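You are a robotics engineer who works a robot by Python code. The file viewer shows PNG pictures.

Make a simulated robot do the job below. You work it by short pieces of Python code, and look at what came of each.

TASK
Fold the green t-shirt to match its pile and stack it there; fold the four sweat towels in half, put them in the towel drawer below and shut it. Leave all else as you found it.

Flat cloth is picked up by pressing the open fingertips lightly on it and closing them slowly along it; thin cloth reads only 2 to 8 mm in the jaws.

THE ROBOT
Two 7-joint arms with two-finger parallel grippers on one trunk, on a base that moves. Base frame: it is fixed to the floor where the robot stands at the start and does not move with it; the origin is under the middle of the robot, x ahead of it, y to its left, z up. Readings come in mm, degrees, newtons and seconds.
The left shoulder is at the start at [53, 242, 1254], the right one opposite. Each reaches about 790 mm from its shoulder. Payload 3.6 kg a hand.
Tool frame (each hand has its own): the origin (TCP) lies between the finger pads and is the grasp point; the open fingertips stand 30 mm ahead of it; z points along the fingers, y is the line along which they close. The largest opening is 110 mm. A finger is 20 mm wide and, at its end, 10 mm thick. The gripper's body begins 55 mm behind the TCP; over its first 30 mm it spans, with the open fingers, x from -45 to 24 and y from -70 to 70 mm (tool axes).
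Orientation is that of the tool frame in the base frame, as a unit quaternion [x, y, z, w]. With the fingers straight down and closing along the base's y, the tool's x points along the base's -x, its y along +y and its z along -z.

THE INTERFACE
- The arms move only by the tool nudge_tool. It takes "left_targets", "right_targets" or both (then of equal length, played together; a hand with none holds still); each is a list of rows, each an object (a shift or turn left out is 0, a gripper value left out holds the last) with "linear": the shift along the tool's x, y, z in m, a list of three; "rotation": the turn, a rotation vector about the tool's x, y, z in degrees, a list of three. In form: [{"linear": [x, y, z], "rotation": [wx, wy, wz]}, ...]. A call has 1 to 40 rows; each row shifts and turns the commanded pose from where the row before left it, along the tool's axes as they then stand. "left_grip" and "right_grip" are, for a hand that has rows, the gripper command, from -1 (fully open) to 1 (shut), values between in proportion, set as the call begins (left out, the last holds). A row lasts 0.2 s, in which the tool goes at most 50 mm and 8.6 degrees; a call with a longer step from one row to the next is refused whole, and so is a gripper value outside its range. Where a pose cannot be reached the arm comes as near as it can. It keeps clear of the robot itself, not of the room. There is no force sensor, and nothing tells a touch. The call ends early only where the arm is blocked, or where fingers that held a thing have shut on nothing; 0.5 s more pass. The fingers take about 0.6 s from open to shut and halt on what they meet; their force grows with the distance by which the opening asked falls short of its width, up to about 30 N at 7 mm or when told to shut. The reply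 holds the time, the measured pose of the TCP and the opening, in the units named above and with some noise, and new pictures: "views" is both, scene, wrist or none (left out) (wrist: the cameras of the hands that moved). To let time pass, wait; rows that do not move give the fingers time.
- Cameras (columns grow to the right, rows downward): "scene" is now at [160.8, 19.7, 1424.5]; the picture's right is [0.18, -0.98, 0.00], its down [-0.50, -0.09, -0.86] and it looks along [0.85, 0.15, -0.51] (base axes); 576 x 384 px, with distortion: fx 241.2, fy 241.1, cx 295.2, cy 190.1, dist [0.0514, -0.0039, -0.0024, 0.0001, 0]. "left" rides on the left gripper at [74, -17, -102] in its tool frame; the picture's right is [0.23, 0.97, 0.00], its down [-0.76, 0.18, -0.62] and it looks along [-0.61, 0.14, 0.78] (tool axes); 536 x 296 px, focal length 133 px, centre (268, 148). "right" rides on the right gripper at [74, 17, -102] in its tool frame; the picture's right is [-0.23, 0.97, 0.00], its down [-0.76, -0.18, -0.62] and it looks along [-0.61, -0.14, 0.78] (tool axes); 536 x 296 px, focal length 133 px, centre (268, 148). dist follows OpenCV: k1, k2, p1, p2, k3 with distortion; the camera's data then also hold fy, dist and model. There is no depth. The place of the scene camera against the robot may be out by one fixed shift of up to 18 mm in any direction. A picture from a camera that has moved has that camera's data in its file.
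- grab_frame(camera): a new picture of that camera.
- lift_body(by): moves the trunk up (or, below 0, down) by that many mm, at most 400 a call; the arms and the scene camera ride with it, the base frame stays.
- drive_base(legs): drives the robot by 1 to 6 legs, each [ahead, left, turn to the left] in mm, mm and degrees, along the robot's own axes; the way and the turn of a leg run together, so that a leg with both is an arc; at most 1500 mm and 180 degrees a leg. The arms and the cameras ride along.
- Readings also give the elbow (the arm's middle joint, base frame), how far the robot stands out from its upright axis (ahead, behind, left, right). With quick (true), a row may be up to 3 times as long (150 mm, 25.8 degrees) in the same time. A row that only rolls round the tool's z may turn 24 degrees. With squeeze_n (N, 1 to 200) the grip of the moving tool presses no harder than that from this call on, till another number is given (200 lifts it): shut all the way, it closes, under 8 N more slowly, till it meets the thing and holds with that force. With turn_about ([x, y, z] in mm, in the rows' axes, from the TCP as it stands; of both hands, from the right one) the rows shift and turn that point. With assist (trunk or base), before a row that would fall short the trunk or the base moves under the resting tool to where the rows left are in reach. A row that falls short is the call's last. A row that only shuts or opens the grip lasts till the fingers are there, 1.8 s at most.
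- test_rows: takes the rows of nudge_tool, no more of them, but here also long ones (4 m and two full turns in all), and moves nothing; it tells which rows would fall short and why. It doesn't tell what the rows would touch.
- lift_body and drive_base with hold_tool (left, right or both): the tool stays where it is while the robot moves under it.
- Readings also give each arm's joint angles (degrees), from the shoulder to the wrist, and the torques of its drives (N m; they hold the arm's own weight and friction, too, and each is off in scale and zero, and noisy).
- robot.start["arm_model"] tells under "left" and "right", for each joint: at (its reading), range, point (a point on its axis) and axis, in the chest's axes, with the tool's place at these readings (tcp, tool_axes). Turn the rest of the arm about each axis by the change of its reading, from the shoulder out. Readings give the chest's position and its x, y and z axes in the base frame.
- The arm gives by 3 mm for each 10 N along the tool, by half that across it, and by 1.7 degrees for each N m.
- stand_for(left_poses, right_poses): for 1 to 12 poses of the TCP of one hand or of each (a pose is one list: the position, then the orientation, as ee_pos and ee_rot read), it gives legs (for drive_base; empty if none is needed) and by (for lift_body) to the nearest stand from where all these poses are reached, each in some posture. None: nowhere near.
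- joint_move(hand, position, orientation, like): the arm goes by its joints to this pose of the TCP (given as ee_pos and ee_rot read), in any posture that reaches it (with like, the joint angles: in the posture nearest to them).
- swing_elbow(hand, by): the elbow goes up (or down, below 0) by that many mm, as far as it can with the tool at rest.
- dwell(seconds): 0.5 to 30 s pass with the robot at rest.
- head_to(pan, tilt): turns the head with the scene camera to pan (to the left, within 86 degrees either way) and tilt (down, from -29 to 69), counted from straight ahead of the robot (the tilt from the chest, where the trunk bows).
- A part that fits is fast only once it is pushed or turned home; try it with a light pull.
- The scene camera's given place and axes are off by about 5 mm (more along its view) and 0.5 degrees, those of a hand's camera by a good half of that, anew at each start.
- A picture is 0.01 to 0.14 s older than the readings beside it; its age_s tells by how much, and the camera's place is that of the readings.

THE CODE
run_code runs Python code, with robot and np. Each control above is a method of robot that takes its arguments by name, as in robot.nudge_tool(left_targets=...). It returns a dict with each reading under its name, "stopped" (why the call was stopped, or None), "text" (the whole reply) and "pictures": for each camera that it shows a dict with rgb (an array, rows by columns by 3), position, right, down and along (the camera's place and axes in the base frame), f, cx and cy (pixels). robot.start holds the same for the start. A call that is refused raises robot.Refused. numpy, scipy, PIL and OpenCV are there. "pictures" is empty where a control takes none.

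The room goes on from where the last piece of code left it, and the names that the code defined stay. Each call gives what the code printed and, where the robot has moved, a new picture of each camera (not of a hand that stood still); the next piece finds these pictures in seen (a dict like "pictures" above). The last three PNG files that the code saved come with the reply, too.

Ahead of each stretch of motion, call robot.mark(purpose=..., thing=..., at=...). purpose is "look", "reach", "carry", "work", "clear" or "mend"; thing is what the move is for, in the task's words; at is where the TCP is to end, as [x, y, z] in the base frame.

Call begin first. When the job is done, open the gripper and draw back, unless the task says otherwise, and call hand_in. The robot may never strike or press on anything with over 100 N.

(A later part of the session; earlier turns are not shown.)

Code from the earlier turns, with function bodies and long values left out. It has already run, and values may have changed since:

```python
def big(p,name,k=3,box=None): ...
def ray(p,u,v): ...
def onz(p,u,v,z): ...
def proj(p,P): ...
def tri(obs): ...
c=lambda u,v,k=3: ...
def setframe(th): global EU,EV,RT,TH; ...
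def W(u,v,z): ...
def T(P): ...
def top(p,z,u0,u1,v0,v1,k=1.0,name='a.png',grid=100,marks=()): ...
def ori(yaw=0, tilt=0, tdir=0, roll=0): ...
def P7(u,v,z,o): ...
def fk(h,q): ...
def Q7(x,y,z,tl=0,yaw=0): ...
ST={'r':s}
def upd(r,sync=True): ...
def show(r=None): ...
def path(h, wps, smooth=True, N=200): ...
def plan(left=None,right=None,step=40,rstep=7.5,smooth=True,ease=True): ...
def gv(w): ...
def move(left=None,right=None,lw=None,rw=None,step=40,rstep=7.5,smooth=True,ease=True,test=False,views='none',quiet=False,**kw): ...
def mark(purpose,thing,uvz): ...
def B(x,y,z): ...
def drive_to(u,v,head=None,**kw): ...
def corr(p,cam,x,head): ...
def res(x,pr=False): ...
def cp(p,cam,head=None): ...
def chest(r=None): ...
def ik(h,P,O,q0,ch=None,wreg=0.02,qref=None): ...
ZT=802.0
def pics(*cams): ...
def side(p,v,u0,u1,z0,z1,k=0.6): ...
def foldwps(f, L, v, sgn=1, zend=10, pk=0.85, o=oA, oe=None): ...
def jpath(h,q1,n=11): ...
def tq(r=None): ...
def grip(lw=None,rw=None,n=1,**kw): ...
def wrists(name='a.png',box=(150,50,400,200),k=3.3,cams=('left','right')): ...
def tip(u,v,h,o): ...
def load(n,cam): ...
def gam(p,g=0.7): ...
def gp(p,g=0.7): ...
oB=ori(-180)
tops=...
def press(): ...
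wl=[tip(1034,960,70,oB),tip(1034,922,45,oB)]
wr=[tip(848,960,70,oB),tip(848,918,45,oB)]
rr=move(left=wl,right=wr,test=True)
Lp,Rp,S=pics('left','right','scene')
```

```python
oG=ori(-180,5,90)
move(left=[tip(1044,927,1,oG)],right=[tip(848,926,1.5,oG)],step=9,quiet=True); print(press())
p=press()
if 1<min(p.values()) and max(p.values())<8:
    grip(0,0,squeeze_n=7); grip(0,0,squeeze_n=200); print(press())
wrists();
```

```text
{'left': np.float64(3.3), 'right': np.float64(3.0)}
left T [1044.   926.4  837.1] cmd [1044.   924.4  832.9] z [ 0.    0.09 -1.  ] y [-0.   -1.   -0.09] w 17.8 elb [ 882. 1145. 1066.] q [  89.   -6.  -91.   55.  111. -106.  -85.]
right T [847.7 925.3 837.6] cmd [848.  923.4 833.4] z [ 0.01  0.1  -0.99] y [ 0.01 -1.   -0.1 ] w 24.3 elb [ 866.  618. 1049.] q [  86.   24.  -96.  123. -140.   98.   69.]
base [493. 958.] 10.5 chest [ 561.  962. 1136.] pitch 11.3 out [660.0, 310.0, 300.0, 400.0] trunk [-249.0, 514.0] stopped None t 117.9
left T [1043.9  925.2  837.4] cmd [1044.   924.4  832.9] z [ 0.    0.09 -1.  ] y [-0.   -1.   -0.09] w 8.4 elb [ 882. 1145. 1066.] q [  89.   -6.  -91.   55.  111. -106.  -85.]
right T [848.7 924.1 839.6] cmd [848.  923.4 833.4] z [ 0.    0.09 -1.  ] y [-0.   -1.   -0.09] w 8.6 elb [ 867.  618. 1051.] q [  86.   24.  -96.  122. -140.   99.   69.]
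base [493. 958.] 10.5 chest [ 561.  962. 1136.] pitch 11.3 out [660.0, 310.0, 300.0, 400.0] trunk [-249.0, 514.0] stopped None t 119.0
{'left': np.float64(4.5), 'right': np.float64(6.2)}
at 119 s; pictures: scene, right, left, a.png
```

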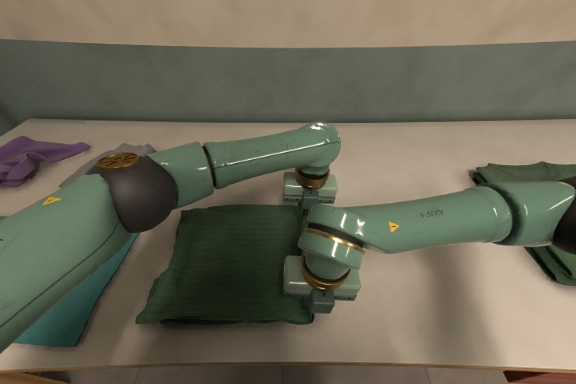

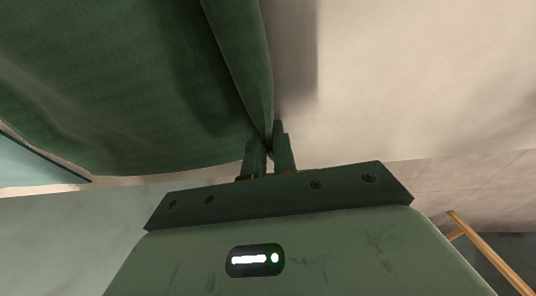

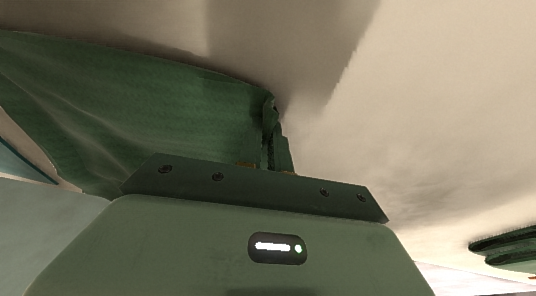

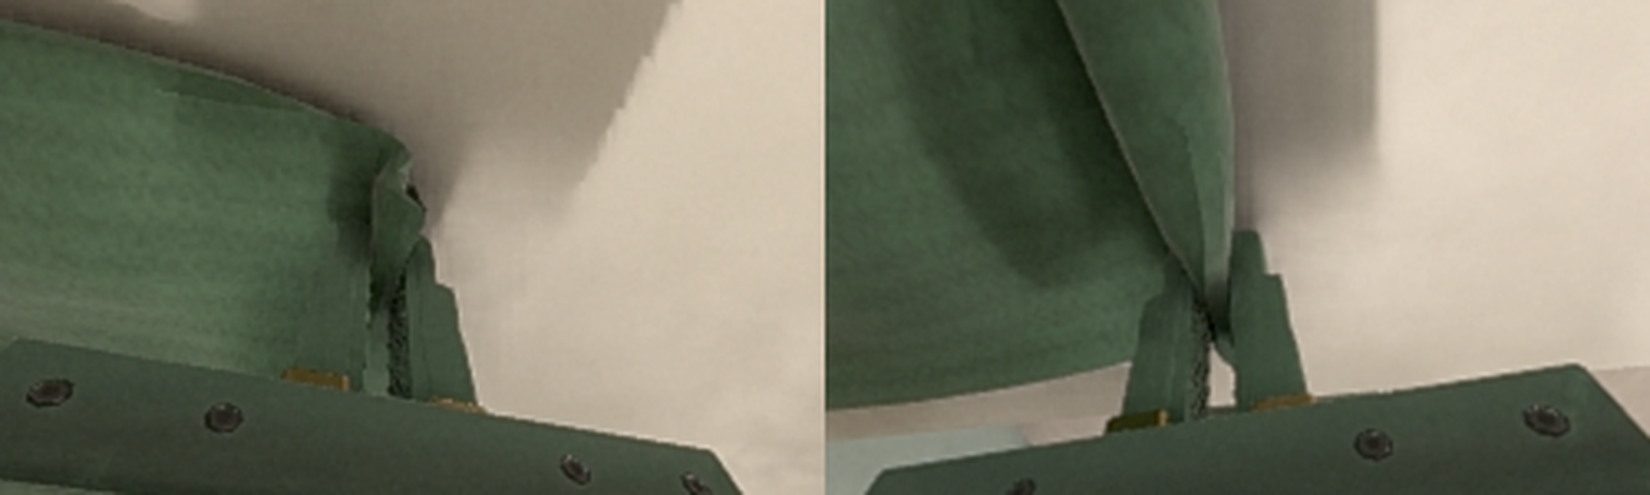

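```python
mark('carry','green t-shirt to its pile',(900,315,880))
def pair(cu,cv,h,phi,tilt=0,d=98,tdir=None):
    a=np.radians(phi); e=np.array([np.cos(a),np.sin(a)])*d
    o=ori(-180+phi,tilt,phi-90 if tdir is None else tdir)
    return tip(cu+e[0],cv+e[1],h,o),tip(cu-e[0],cv-e[1],h,o)
def pairs(L):
    w=[pair(*x) for x in L]; return dict(left=[a for a,b in w],right=[b for a,b in w])
move(**pairs([(946,935,45,0,0)]),step=25,quiet=True)
r=upd(robot.lift_body(by=120)); show()
pp=pairs([(946,985,290,0,0),(946,995,385,8,3),(950,980,410,45,15),(960,960,410,90,30)])
rr=move(**pp,test=True)
if 'every row' in rr['text'] and min(ST['r']['left_width'],ST['r']['right_width'])>1.5:
    move(**pp,step=32,rstep=6)
Lp,Rp,S=pics('left','right','scene'); big(np.vstack([gam(Lp),gam(Rp)]),'a.png',2); big(gam(S),'b.png',2.5)
```

```text
left T [1044.2  936.1  995.7] cmd [1044.2  936.1  995.7] z [ 0.  0. -1.] y [ 0. -1. -0.] w 7.8 elb [ 840. 1142. 1175.] q [  78.   -6.  -69.   49.  101. -117.  -90.]
right T [848.2 936.2 995.1] cmd [848.2 936.2 995.1] z [ 0.  0. -1.] y [-0. -1. -0.] w 7.6 elb [ 849.  649. 1222.] q [  90.   19.  -98.  114. -130.  100.   65.]
base [493. 958.] 10.5 chest [ 526.  962. 1256.] pitch 5.4 out [660.0, 310.0, 300.0, 370.0] trunk [-369.0, 394.0] stopped None t 122.4
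18 rows: every row is in reach
left T [ 945.6 1058.7 1239.2] cmd [ 945. 1058. 1238.] z [ 0.5  -0.   -0.87] y [ 0.87 -0.    0.5 ] w 7.8 elb [ 802. 1342. 1366.] q [ 118.   31.  -86.  115.  122. -113.   30.]
right T [ 944.7  863.2 1239.1] cmd [ 945.  862. 1238.] z [ 0.5  -0.   -0.87] y [0.87 0.   0.5 ] w 7.3 elb [ 781.  582. 1407.] q [ 129.   32.  -98.  116. -121.  100.  -37.]
base [493. 958.] 10.5 chest [ 525.  962. 1256.] pitch 5.3 out [480.0, 310.0, 440.0, 440.0] trunk [-369.0, 394.0] stopped None t 128.0
at 128 s; pictures: scene, right, left, a.png, b.png
```

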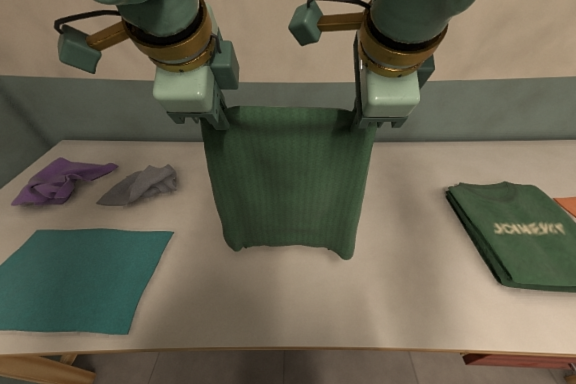

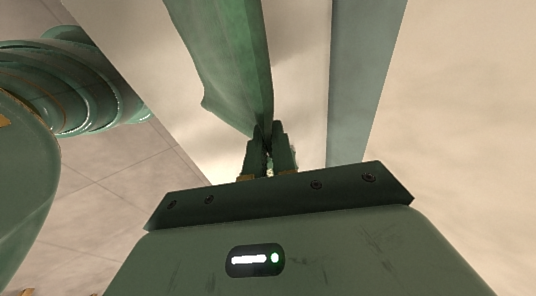

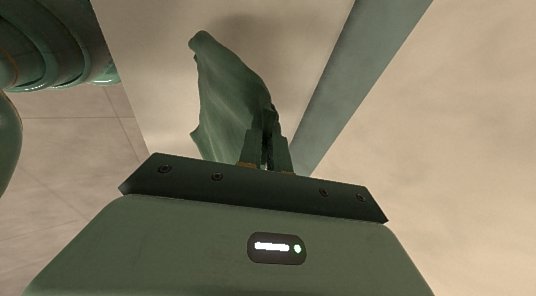

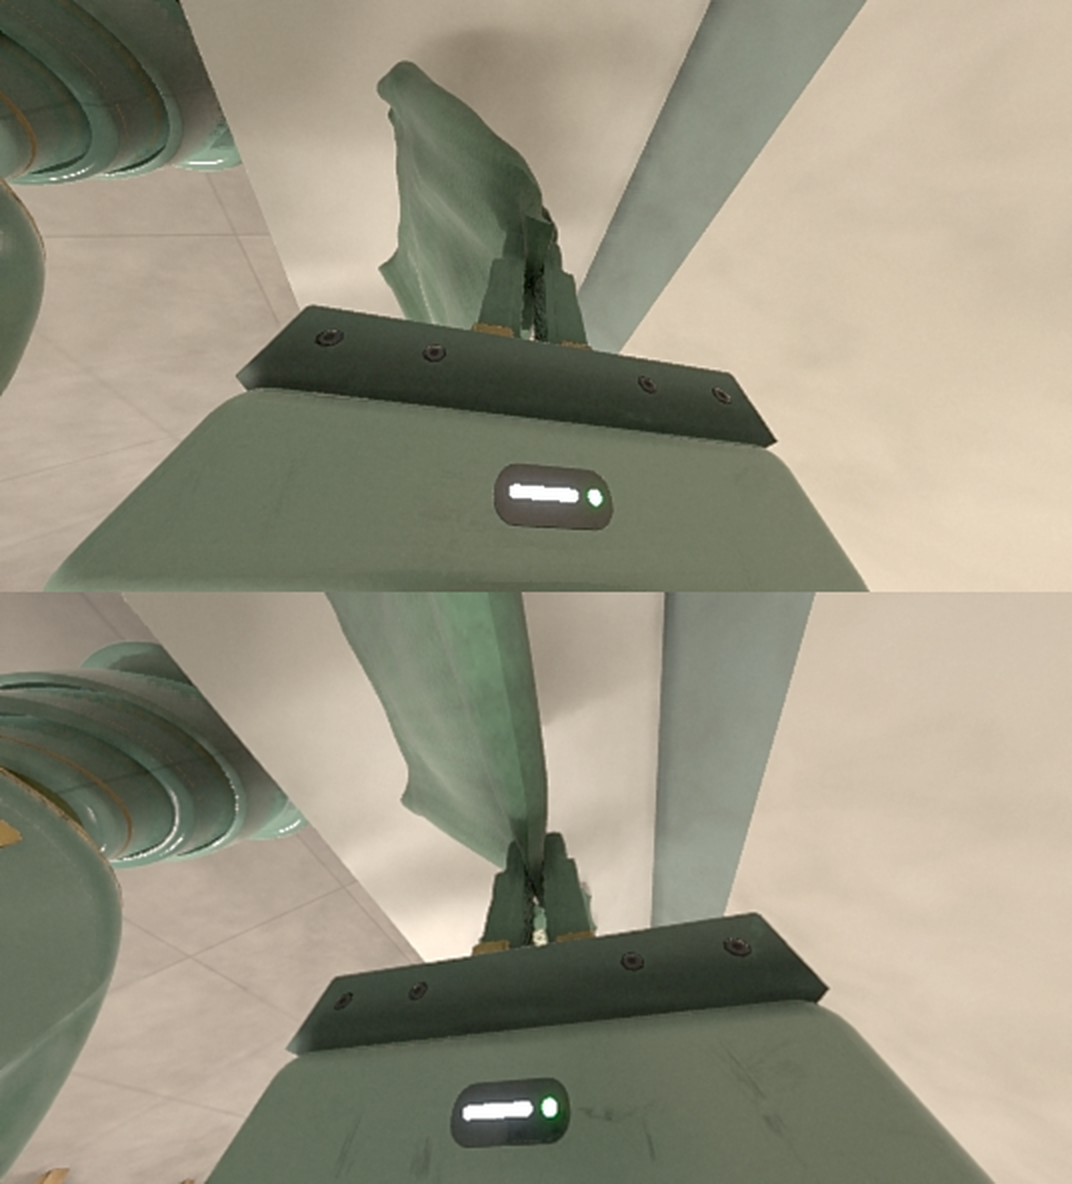

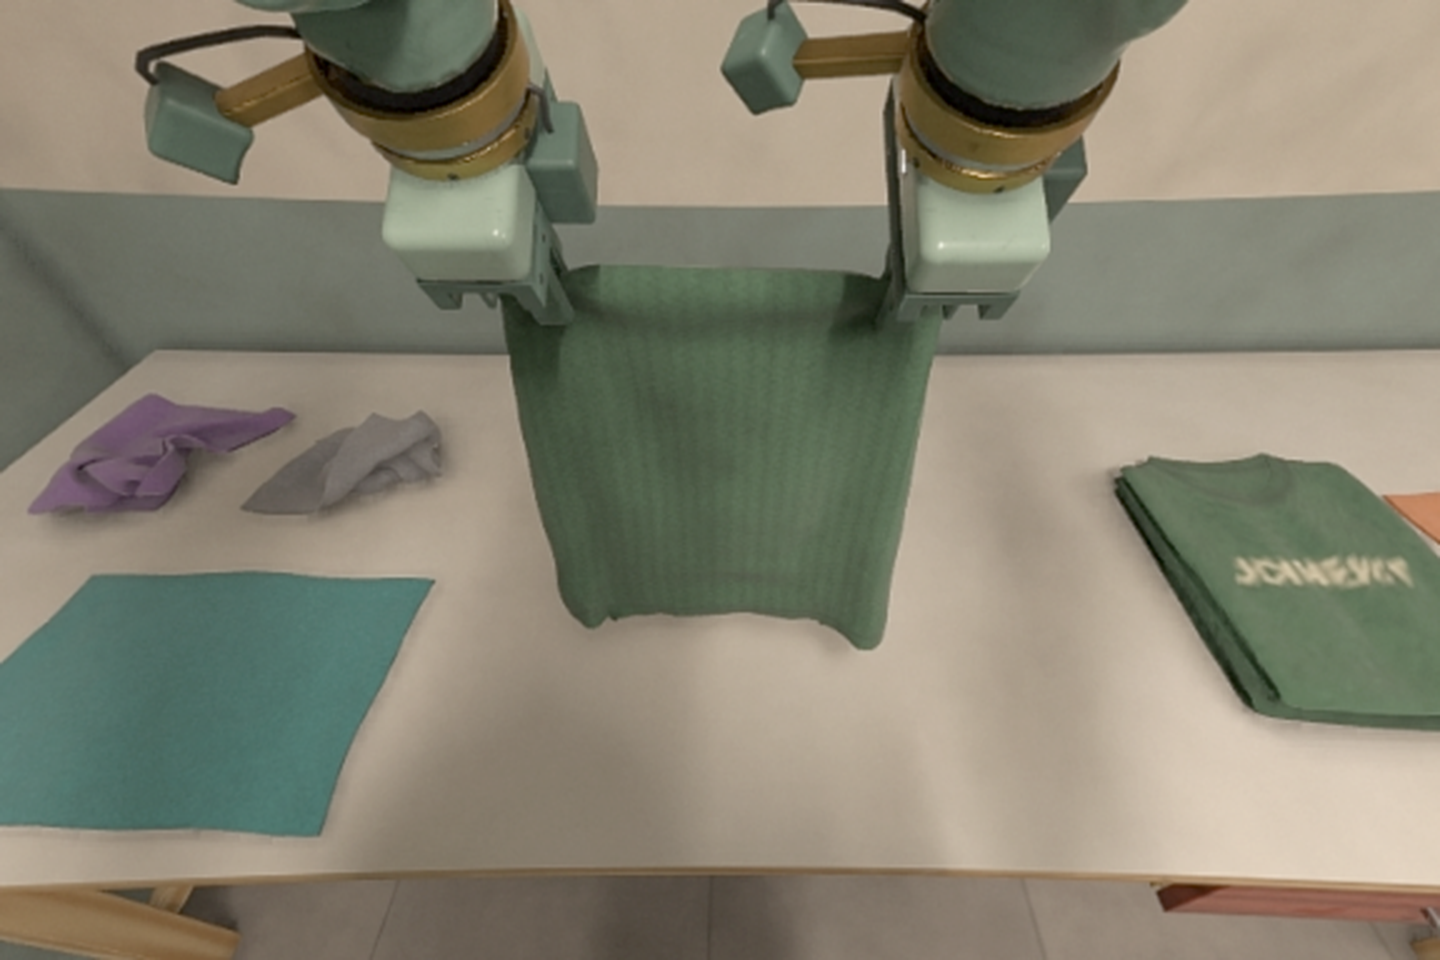

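```python
for ob in ([(S,*c(595,628,2.5)),(Lp,*c(405,62,2))],[(S,*c(868,648,2.5)),(Rp,*c(402,208,2)),(Lp,*c(380,267,2))]):
    Xp,e=tri(ob); print(np.round(T(Xp)),e)
r=drive_to(490,315)
Lp,Rp,S=pics('left','right','scene'); tops([Lp,Rp,S],836,800,1300,100,530,1.3,'b.png'); big(np.vstack([gam(Lp),gam(Rp)]),'a.png',2)
```

```text
[ 967. 1107.  834.] [array([-0.7,  0.5]), array([0.5, 0.9])]
[902. 847. 915.] [array([-3. ,  0.2]), array([0.2, 2.8]), array([ 1. , -0.1])]
left T [ 944.9  415.1 1239. ] cmd [ 944.9  415.1 1239. ] z [ 0.5  -0.   -0.87] y [ 0.87 -0.    0.5 ] w 7.8 elb [ 800.  699. 1366.] q [ 118.   31.  -86.  115.  122. -113.   30.]
right T [ 943.7  219.7 1239.6] cmd [ 943.7  219.7 1239.6] z [ 0.5  -0.   -0.87] y [0.87 0.01 0.5 ] w 7.3 elb [ 781.  -61. 1407.] q [ 129.   32.  -98.  116. -121.  100.  -37.]
base [489. 319.] 10.8 chest [ 524.  318. 1256.] pitch 5.3 out [480.0, 310.0, 440.0, 440.0] trunk [-369.0, 394.0] stopped None t 133.2
at 133 s; pictures: scene, right, left, b.png, a.png
```

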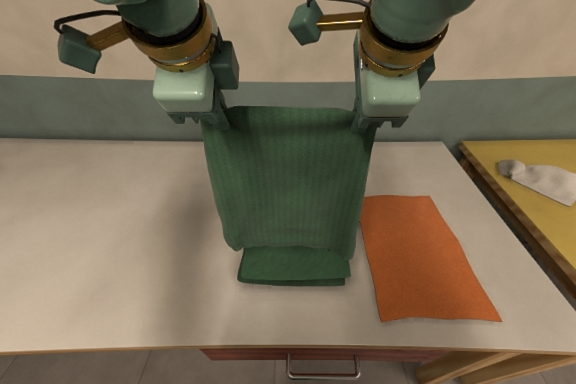

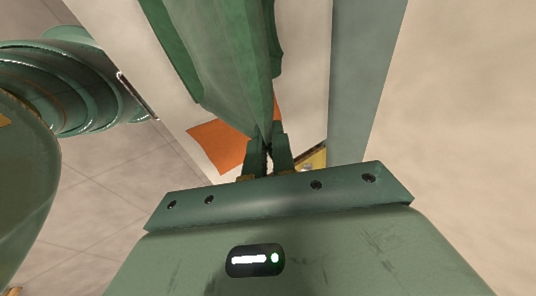

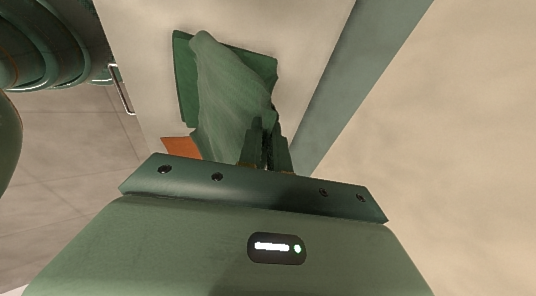

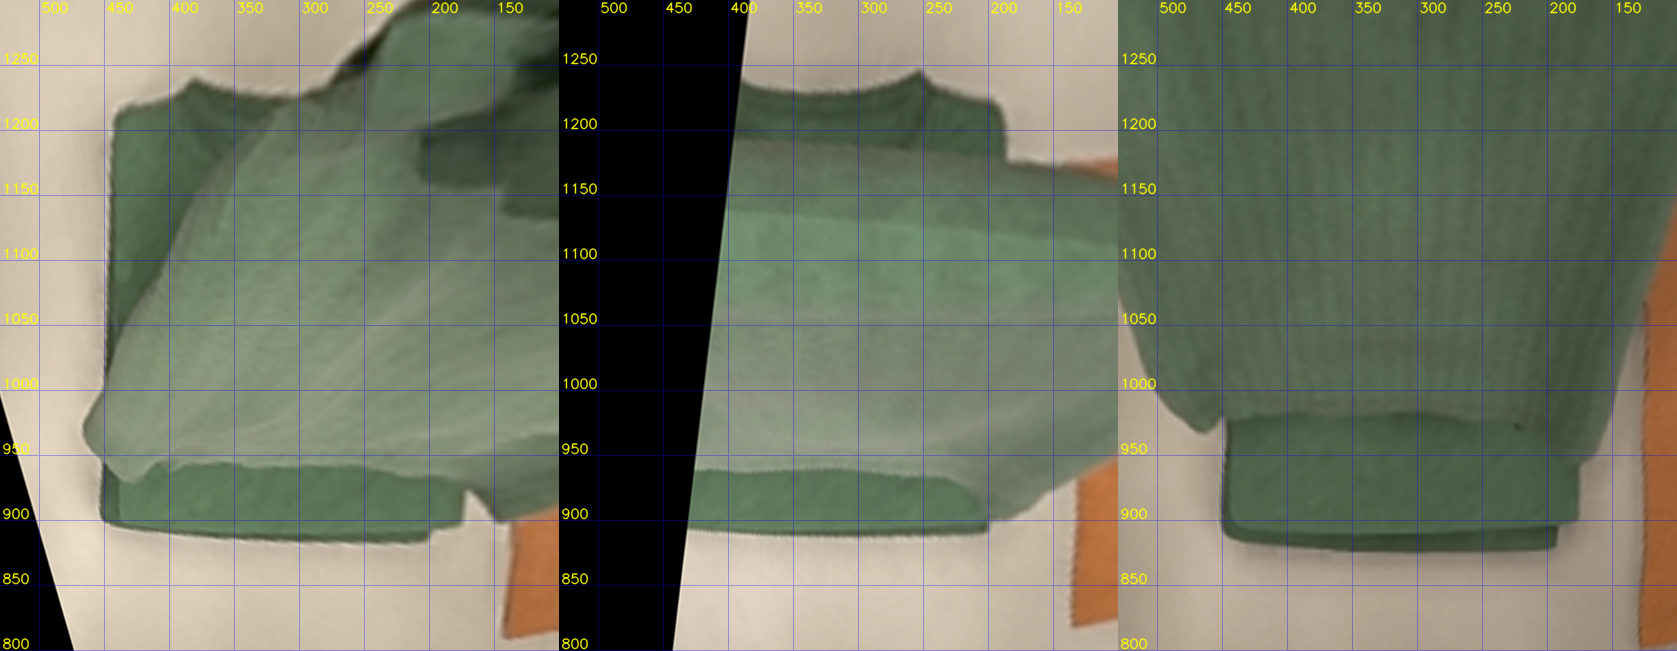

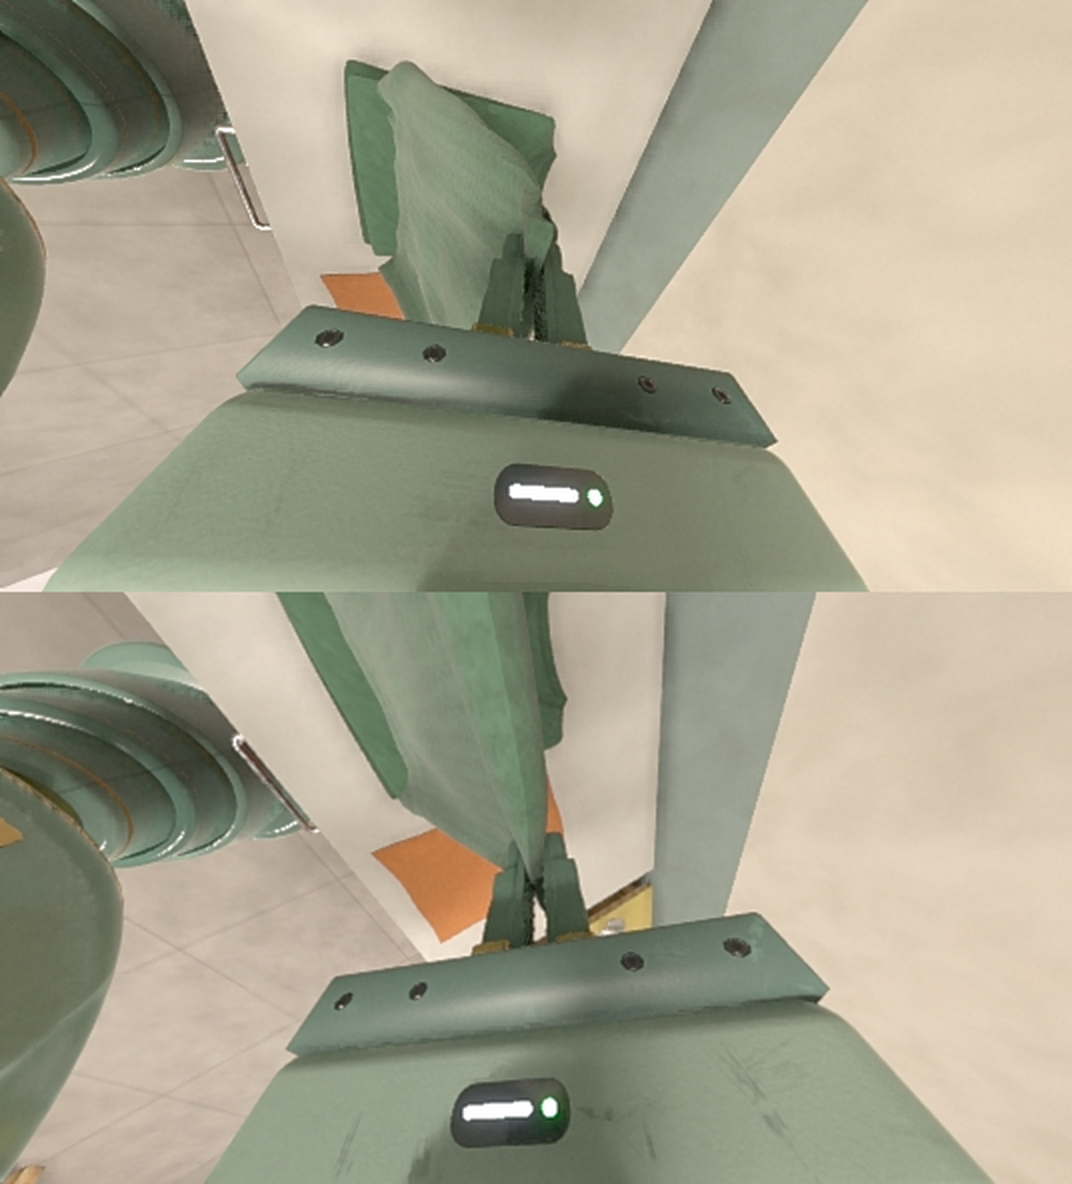

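```python
LL=[(1180,310,405,90,50),(1278,310,372,90,60),(1275,310,332,90,60),(1215,310,312,90,57),(1130,310,252,90,52),(1020,310,148,90,42),(918,310,62,90,30)]
rr=move(**pairs(LL),test=True)
if 'every row' in rr['text']:
    move(**pairs(LL[:5]),step=26,rstep=6)
Lp,Rp,S=pics('left','right','scene'); tops([Lp,Rp,S],846,800,1350,100,530,1.3,'b.png'); big(np.vstack([gam(Lp),gam(Rp)]),'a.png',2)
```

```text
21 rows: every row is in reach
left T [1106.7  408.1 1071.8] cmd [1106.4  408.  1072.5] z [ 0.79 -0.   -0.61] y [0.61 0.   0.79] w 7.6 elb [ 831.  669. 1201.] q [ 85.  26. -88.  96.  55. -88.  14.]
right T [1106.1  212.1 1071.7] cmd [1106.4  212.  1072.5] z [ 0.79 -0.   -0.61] y [ 0.61 -0.    0.79] w 7.3 elb [ 836.  -36. 1276.] q [ 102.   26. -110.   98. -164.   75.  -18.]
base [489. 319.] 10.8 chest [ 525.  318. 1256.] pitch 5.4 out [650.0, 310.0, 420.0, 430.0] trunk [-369.0, 394.0] stopped None t 138.3
at 138 s; pictures: scene, right, left, b.png, a.png
```

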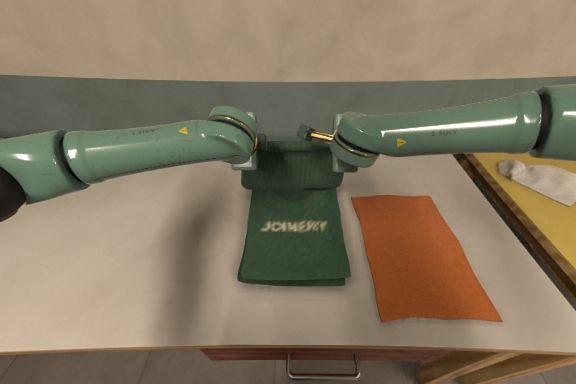

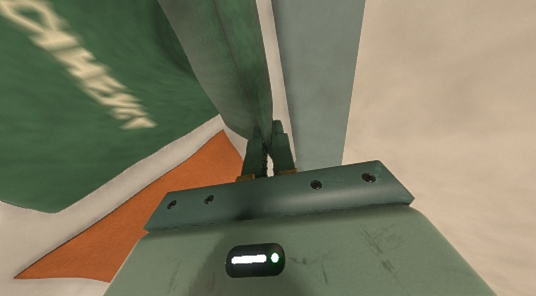

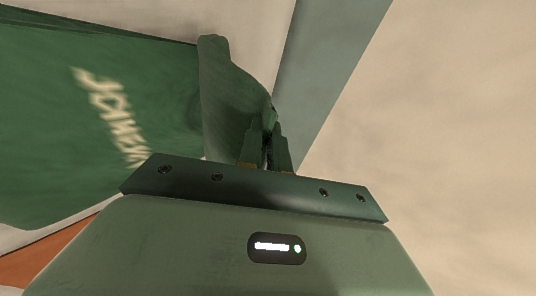

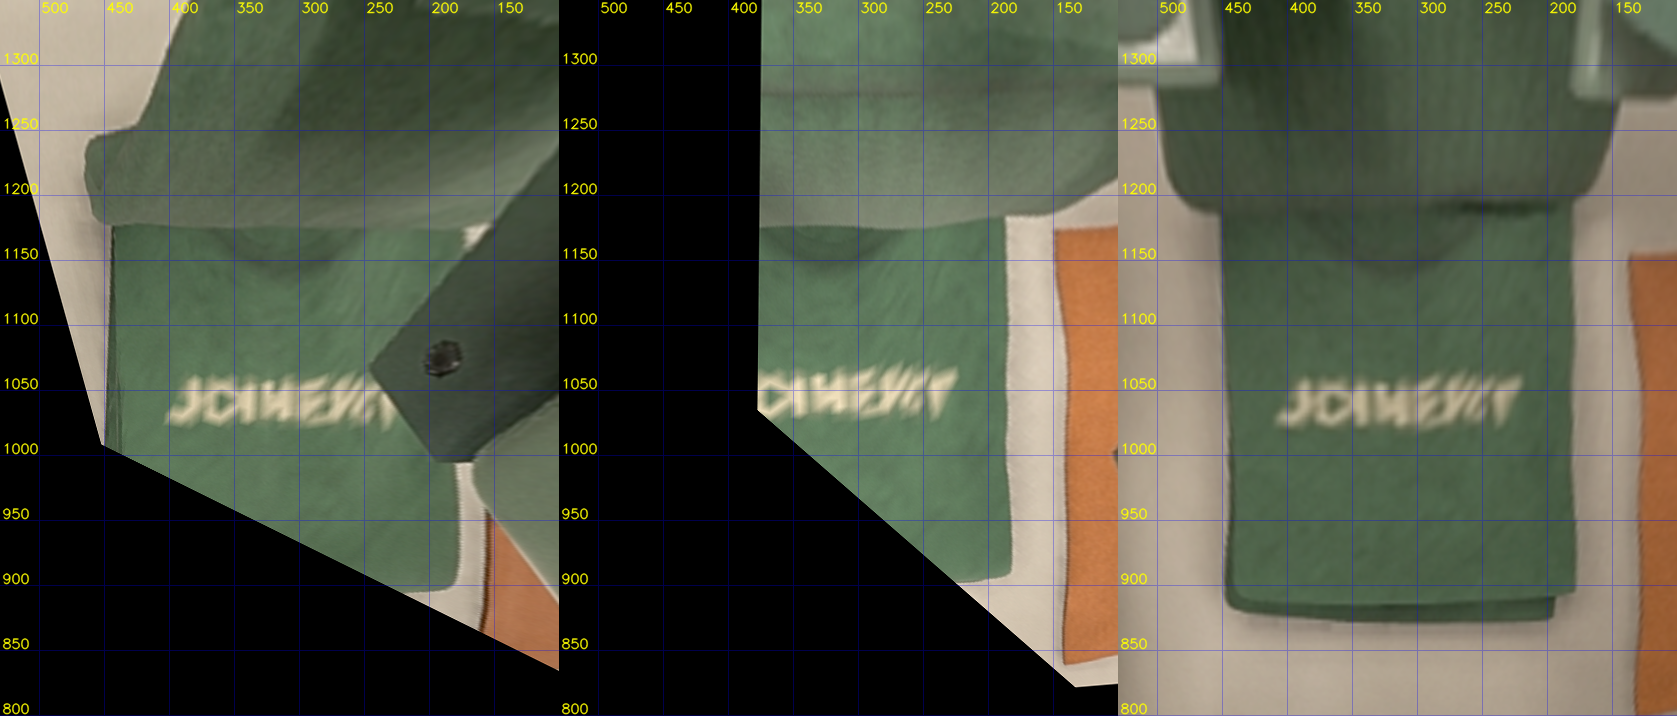

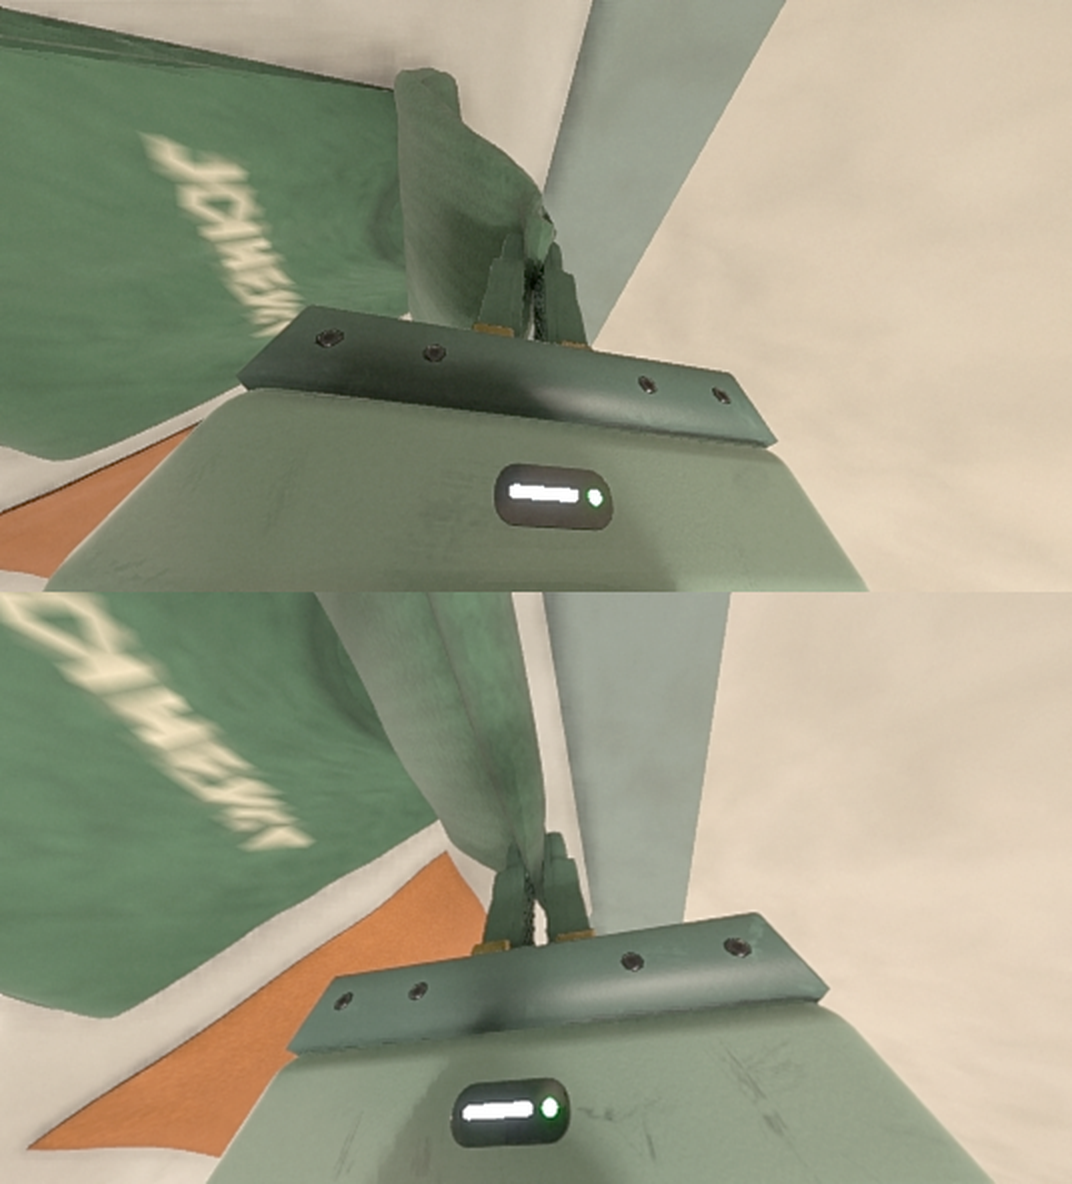

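```python
move(**pairs([(1020,312,152,90,44),(922,312,68,90,36)]),step=24,rstep=6)
Lp,Rp,S=pics('left','right','scene'); tops([Lp,Rp,S],860,800,1350,100,530,1.3,'b.png'); big(np.vstack([gam(Lp),gam(Rp)]),'a.png',2)
```

```text
!! STOP None err 61.4
time_s: 141.3
left_ee_pos: [839.5, 575.4, 917.0]
left_ee_rot: [0.603, 0.727, 0.253, 0.211]
left_width: 7.6
left_joint angles: [67.2, 30.7, -97.5, 117.7, 51.2, -102.1, 36.6]
left_joint torques: [13.2, 0.53, 5.9, 2.06, -0.39, -0.55, -0.06]
left_elbow: [649.0, 828.9, 1117.1]
right_ee_pos: [895.1, 387.4, 934.1]
right_ee_rot: [0.6, 0.724, 0.258, 0.22]
right_width: 7.3
right_joint angles: [112.5, 6.2, -146.9, 117.4, -164.5, 68.3, 32.0]
right_joint torques: [10.64, 2.48, 4.38, -0.09, -0.05, 0.46, 0.04]
right_elbow: [824.0, 214.8, 1322.9]
right hand out of reach, approached as far as the arm can: row 
left T [931.  411.2 917. ] cmd [931.  411.2 917. ] z [ 0.62 -0.   -0.78] y [0.78 0.   0.62] w 7.6 elb [ 790.  695. 1117.] q [  67.   31.  -98.  118.   51. -102.   37.]
right T [951.1 216.1 934.1] cmd [951.1 216.1 934.1] z [ 0.64 -0.01 -0.77] y [0.77 0.   0.64] w 7.3 elb [ 849.   60. 1323.] q [ 112.    6. -147.  117. -164.   68.   32.]
base [489. 319.] 10.8 chest [ 524.  318. 1256.] pitch 5.3 out [490.0, 310.0, 440.0, 330.0] trunk [-369.0, 394.0] stopped None t 141.3
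Traceback (most recent call last):
  File "code56", line 2, in <module>
    move(**pairs([(1020,312,152,90,44),(922,312,68,90,36)]),step=24,rstep=6)
    ~~~~^^^^^^^^^^^^^^^^^^^^^^^^^^^^^^^^^^^^^^^^^^^^^^^^^^^^^^^^^^^^^^^^^^^^
  File "code8", line 69, in move
    print('!! STOP',r['stopped'],'err',round(err,1)); print(r['text'][:600]); upd(r); show(r); raise RuntimeError('stopped')
                                                                                               ^^^^^^^^^^^^^^^^^^^^^^^^^^^^^
RuntimeError: stopped
at 141 s; pictures: scene, right, left
```

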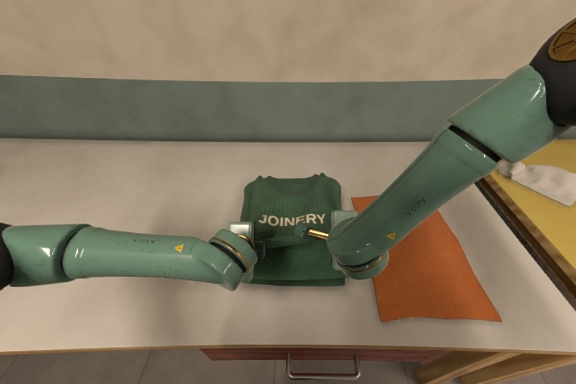

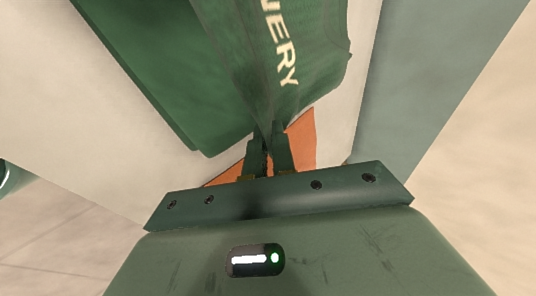

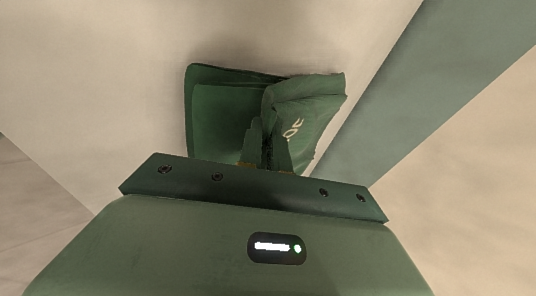

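```python
Lp,Rp,S=pics('left','right','scene'); tops([Lp,Rp,S],862,800,1350,100,530,1.3,'c.png')
pp=pairs([(950,313,96,90,29),(922,313,68,90,22)])
rr=move(**pp,test=True)
if 'every row' in rr['text']: move(**pp,step=16,rstep=5)
Lp,Rp,S=pics('left','right','scene'); tops([Lp,Rp,S],862,800,1350,100,530,1.3,'b.png'); big(np.vstack([gam(Lp),gam(Rp)]),'a.png',2)
```

```text
3 rows: every row is in reach
left T [910.7 410.1 898.1] cmd [910.8 411.  897.8] z [ 0.37  0.   -0.93] y [ 0.93 -0.    0.37] w 7.6 elb [ 797.  691. 1127.] q [ 69.  30. -96. 114.  70. -98.  30.]
right T [910.5 215.2 897.5] cmd [910.8 215.  897.8] z [ 0.37 -0.   -0.93] y [ 0.93 -0.    0.37] w 7.3 elb [ 850.   13. 1281.] q [ 104.   16. -138.  115. -147.   62.   12.]
base [489. 319.] 10.8 chest [ 525.  318. 1256.] pitch 5.3 out [460.0, 310.0, 440.0, 380.0] trunk [-369.0, 394.0] stopped None t 143.5
at 144 s; pictures: scene, right, left, c.png, b.png, a.png
```

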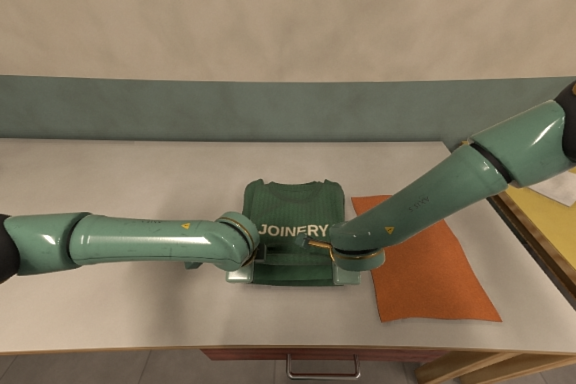

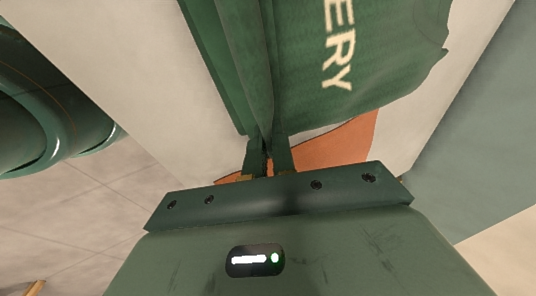

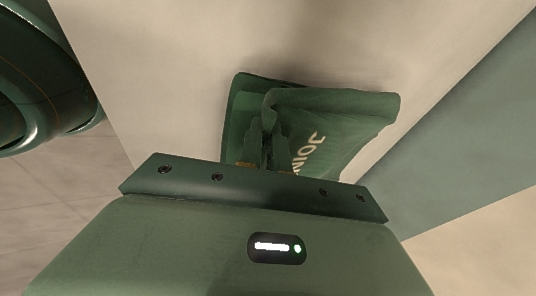

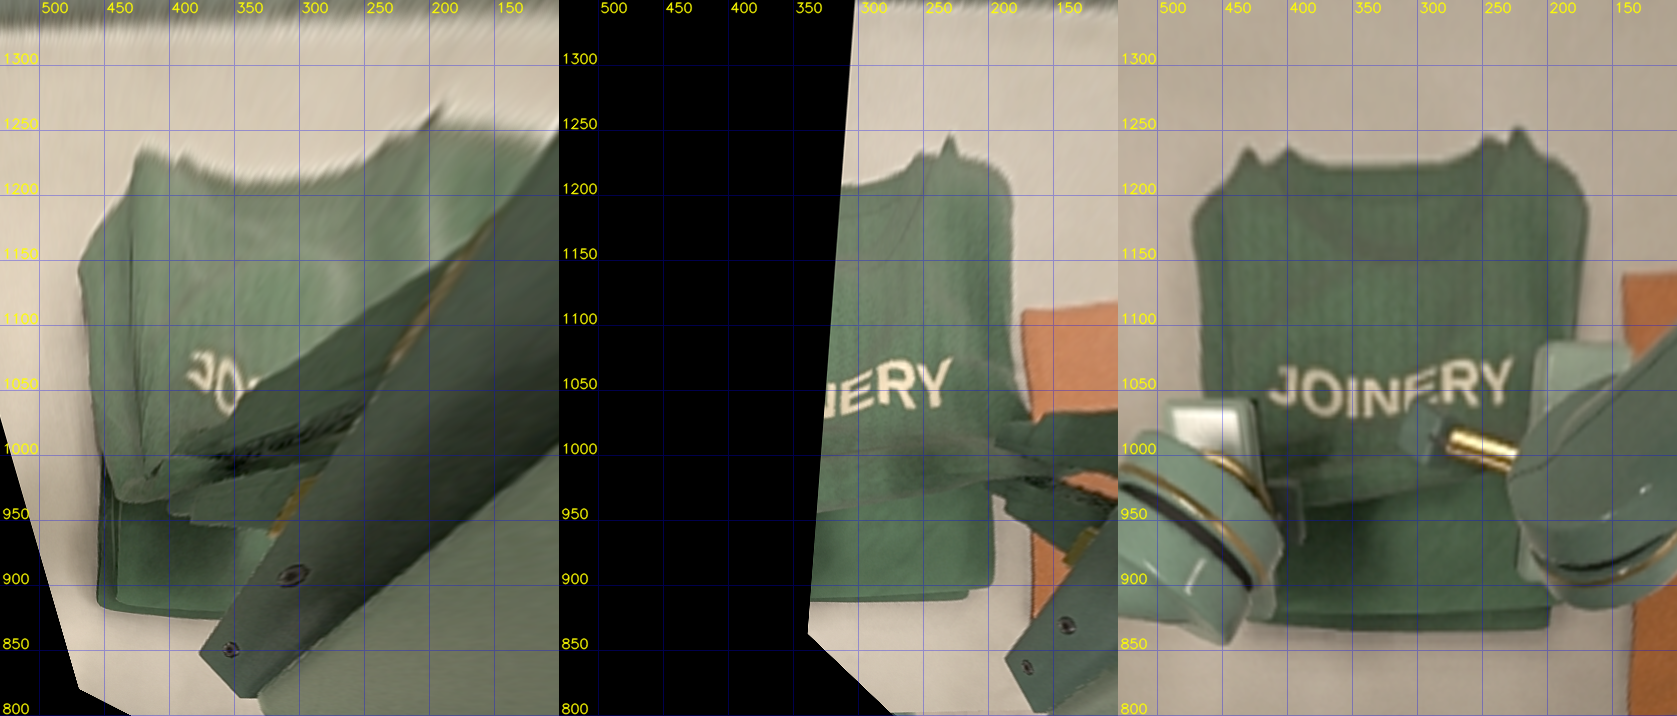

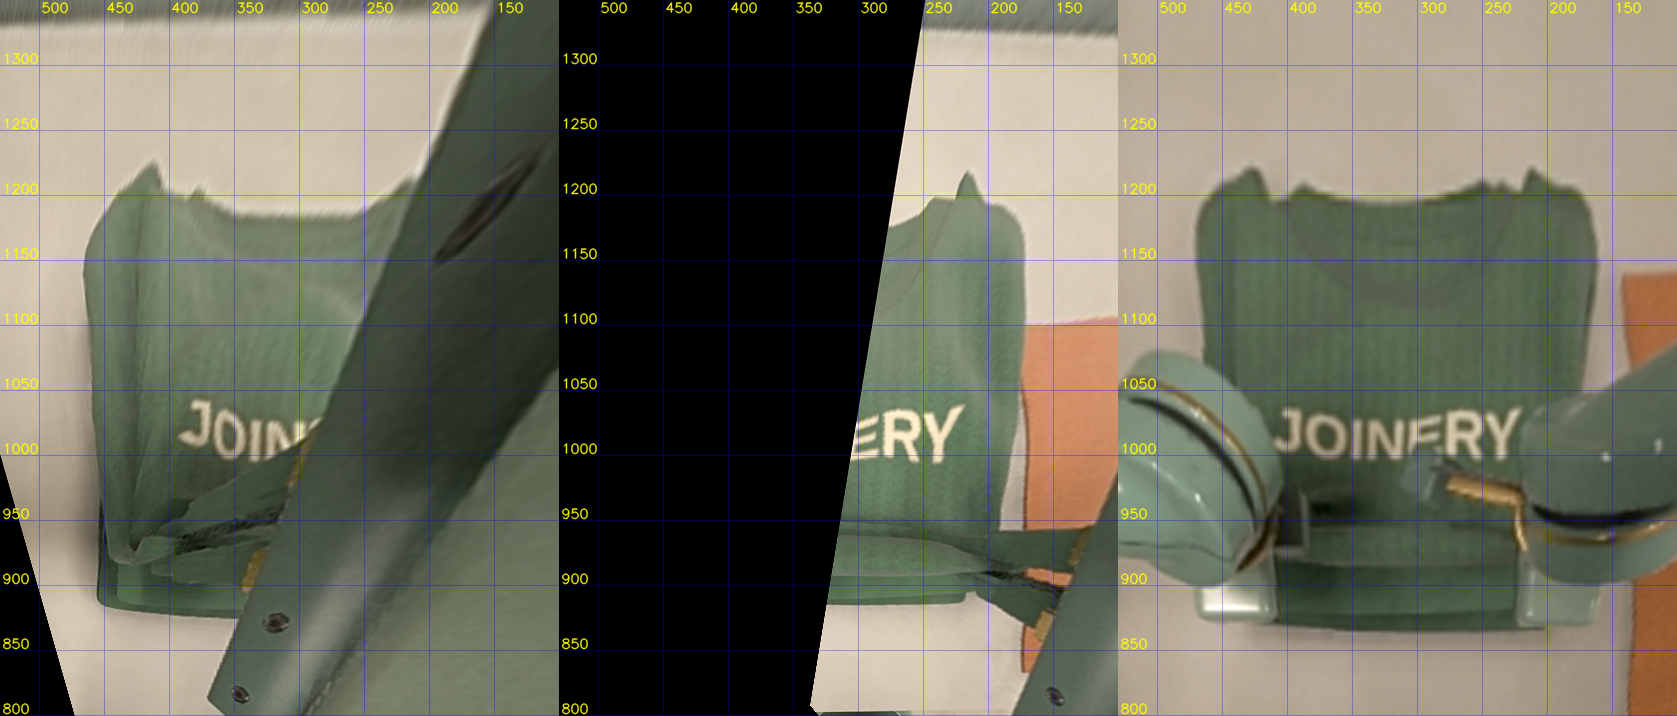

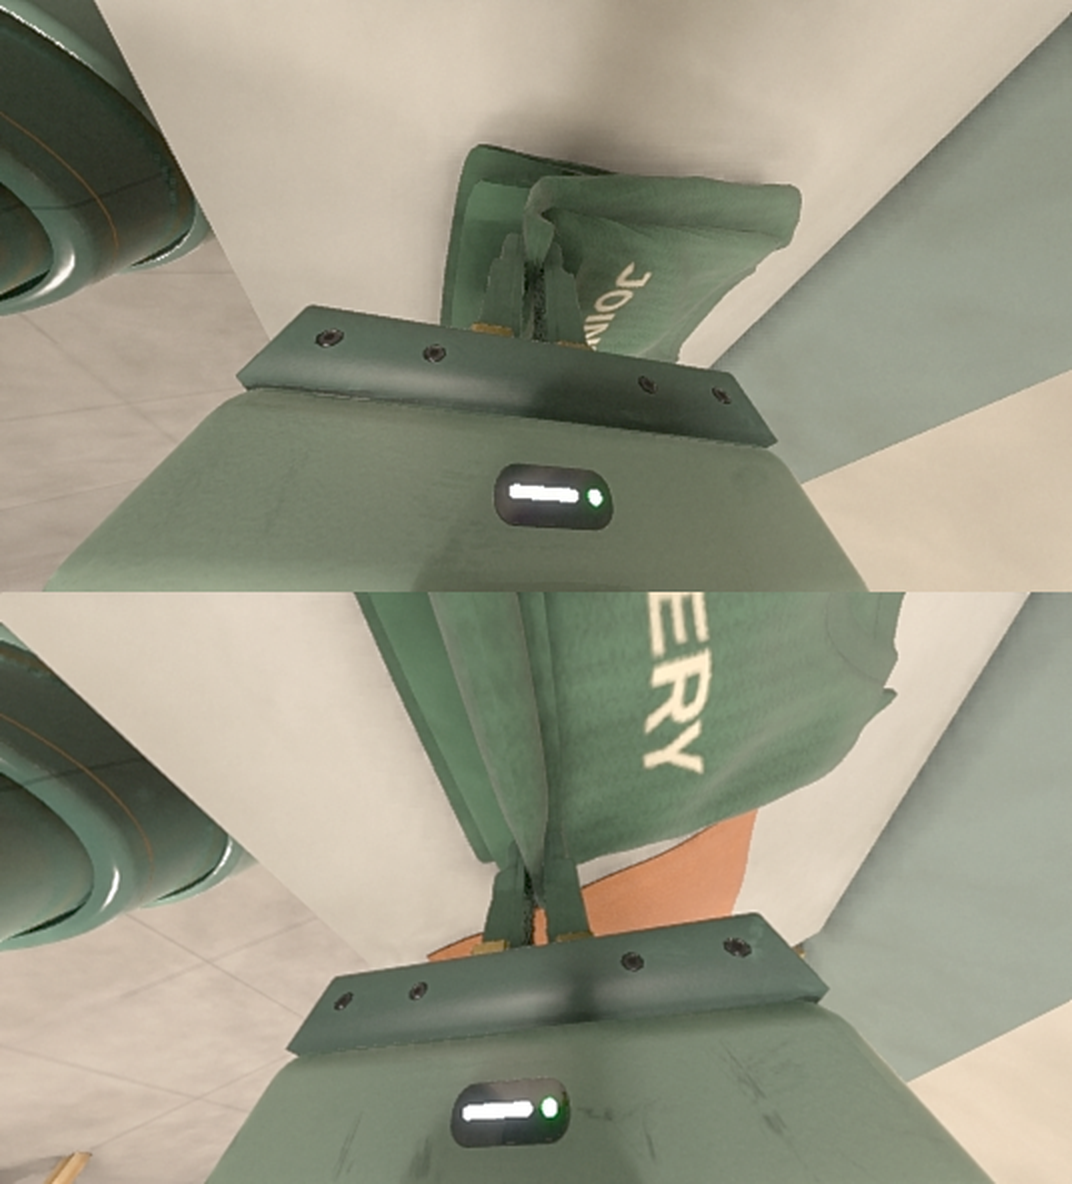

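```python
mark('clear','green t-shirt on its pile',(895,313,900))
pp=pairs([(903,313,68,90,14)])
rr=move(**pp,test=True)
if 'every row' in rr['text']: move(**pp,step=6,rstep=3,lw=54,rw=54)
Lp,Rp,S=pics('left','right','scene'); tops([Lp,Rp,S],862,800,1350,100,530,1.3,'b.png'); big(np.vstack([gam(Lp)[:200,150:490],gam(Rp)[:200,150:490]]),'a.png',3)
```

```text
2 rows: every row is in reach
left T [895.3 410.3 899.8] cmd [895.7 411.  899.1] z [ 0.24  0.   -0.97] y [ 0.97 -0.    0.24] w 54.0 elb [ 801.  690. 1132.] q [ 71.  30. -95. 113.  80. -99.  28.]
right T [896.  214.8 899.4] cmd [895.7 215.  899.1] z [ 0.24  0.   -0.97] y [ 0.97 -0.01  0.24] w 53.7 elb [ 847.   -3. 1276.] q [ 104.   19. -134.  114. -135.   61.    2.]
base [489. 319.] 10.8 chest [ 524.  318. 1254.] pitch 5.4 out [450.0, 310.0, 440.0, 390.0] trunk [-369.0, 394.0] stopped None t 145.3
at 145 s; pictures: scene, right, left, b.png, a.png
```

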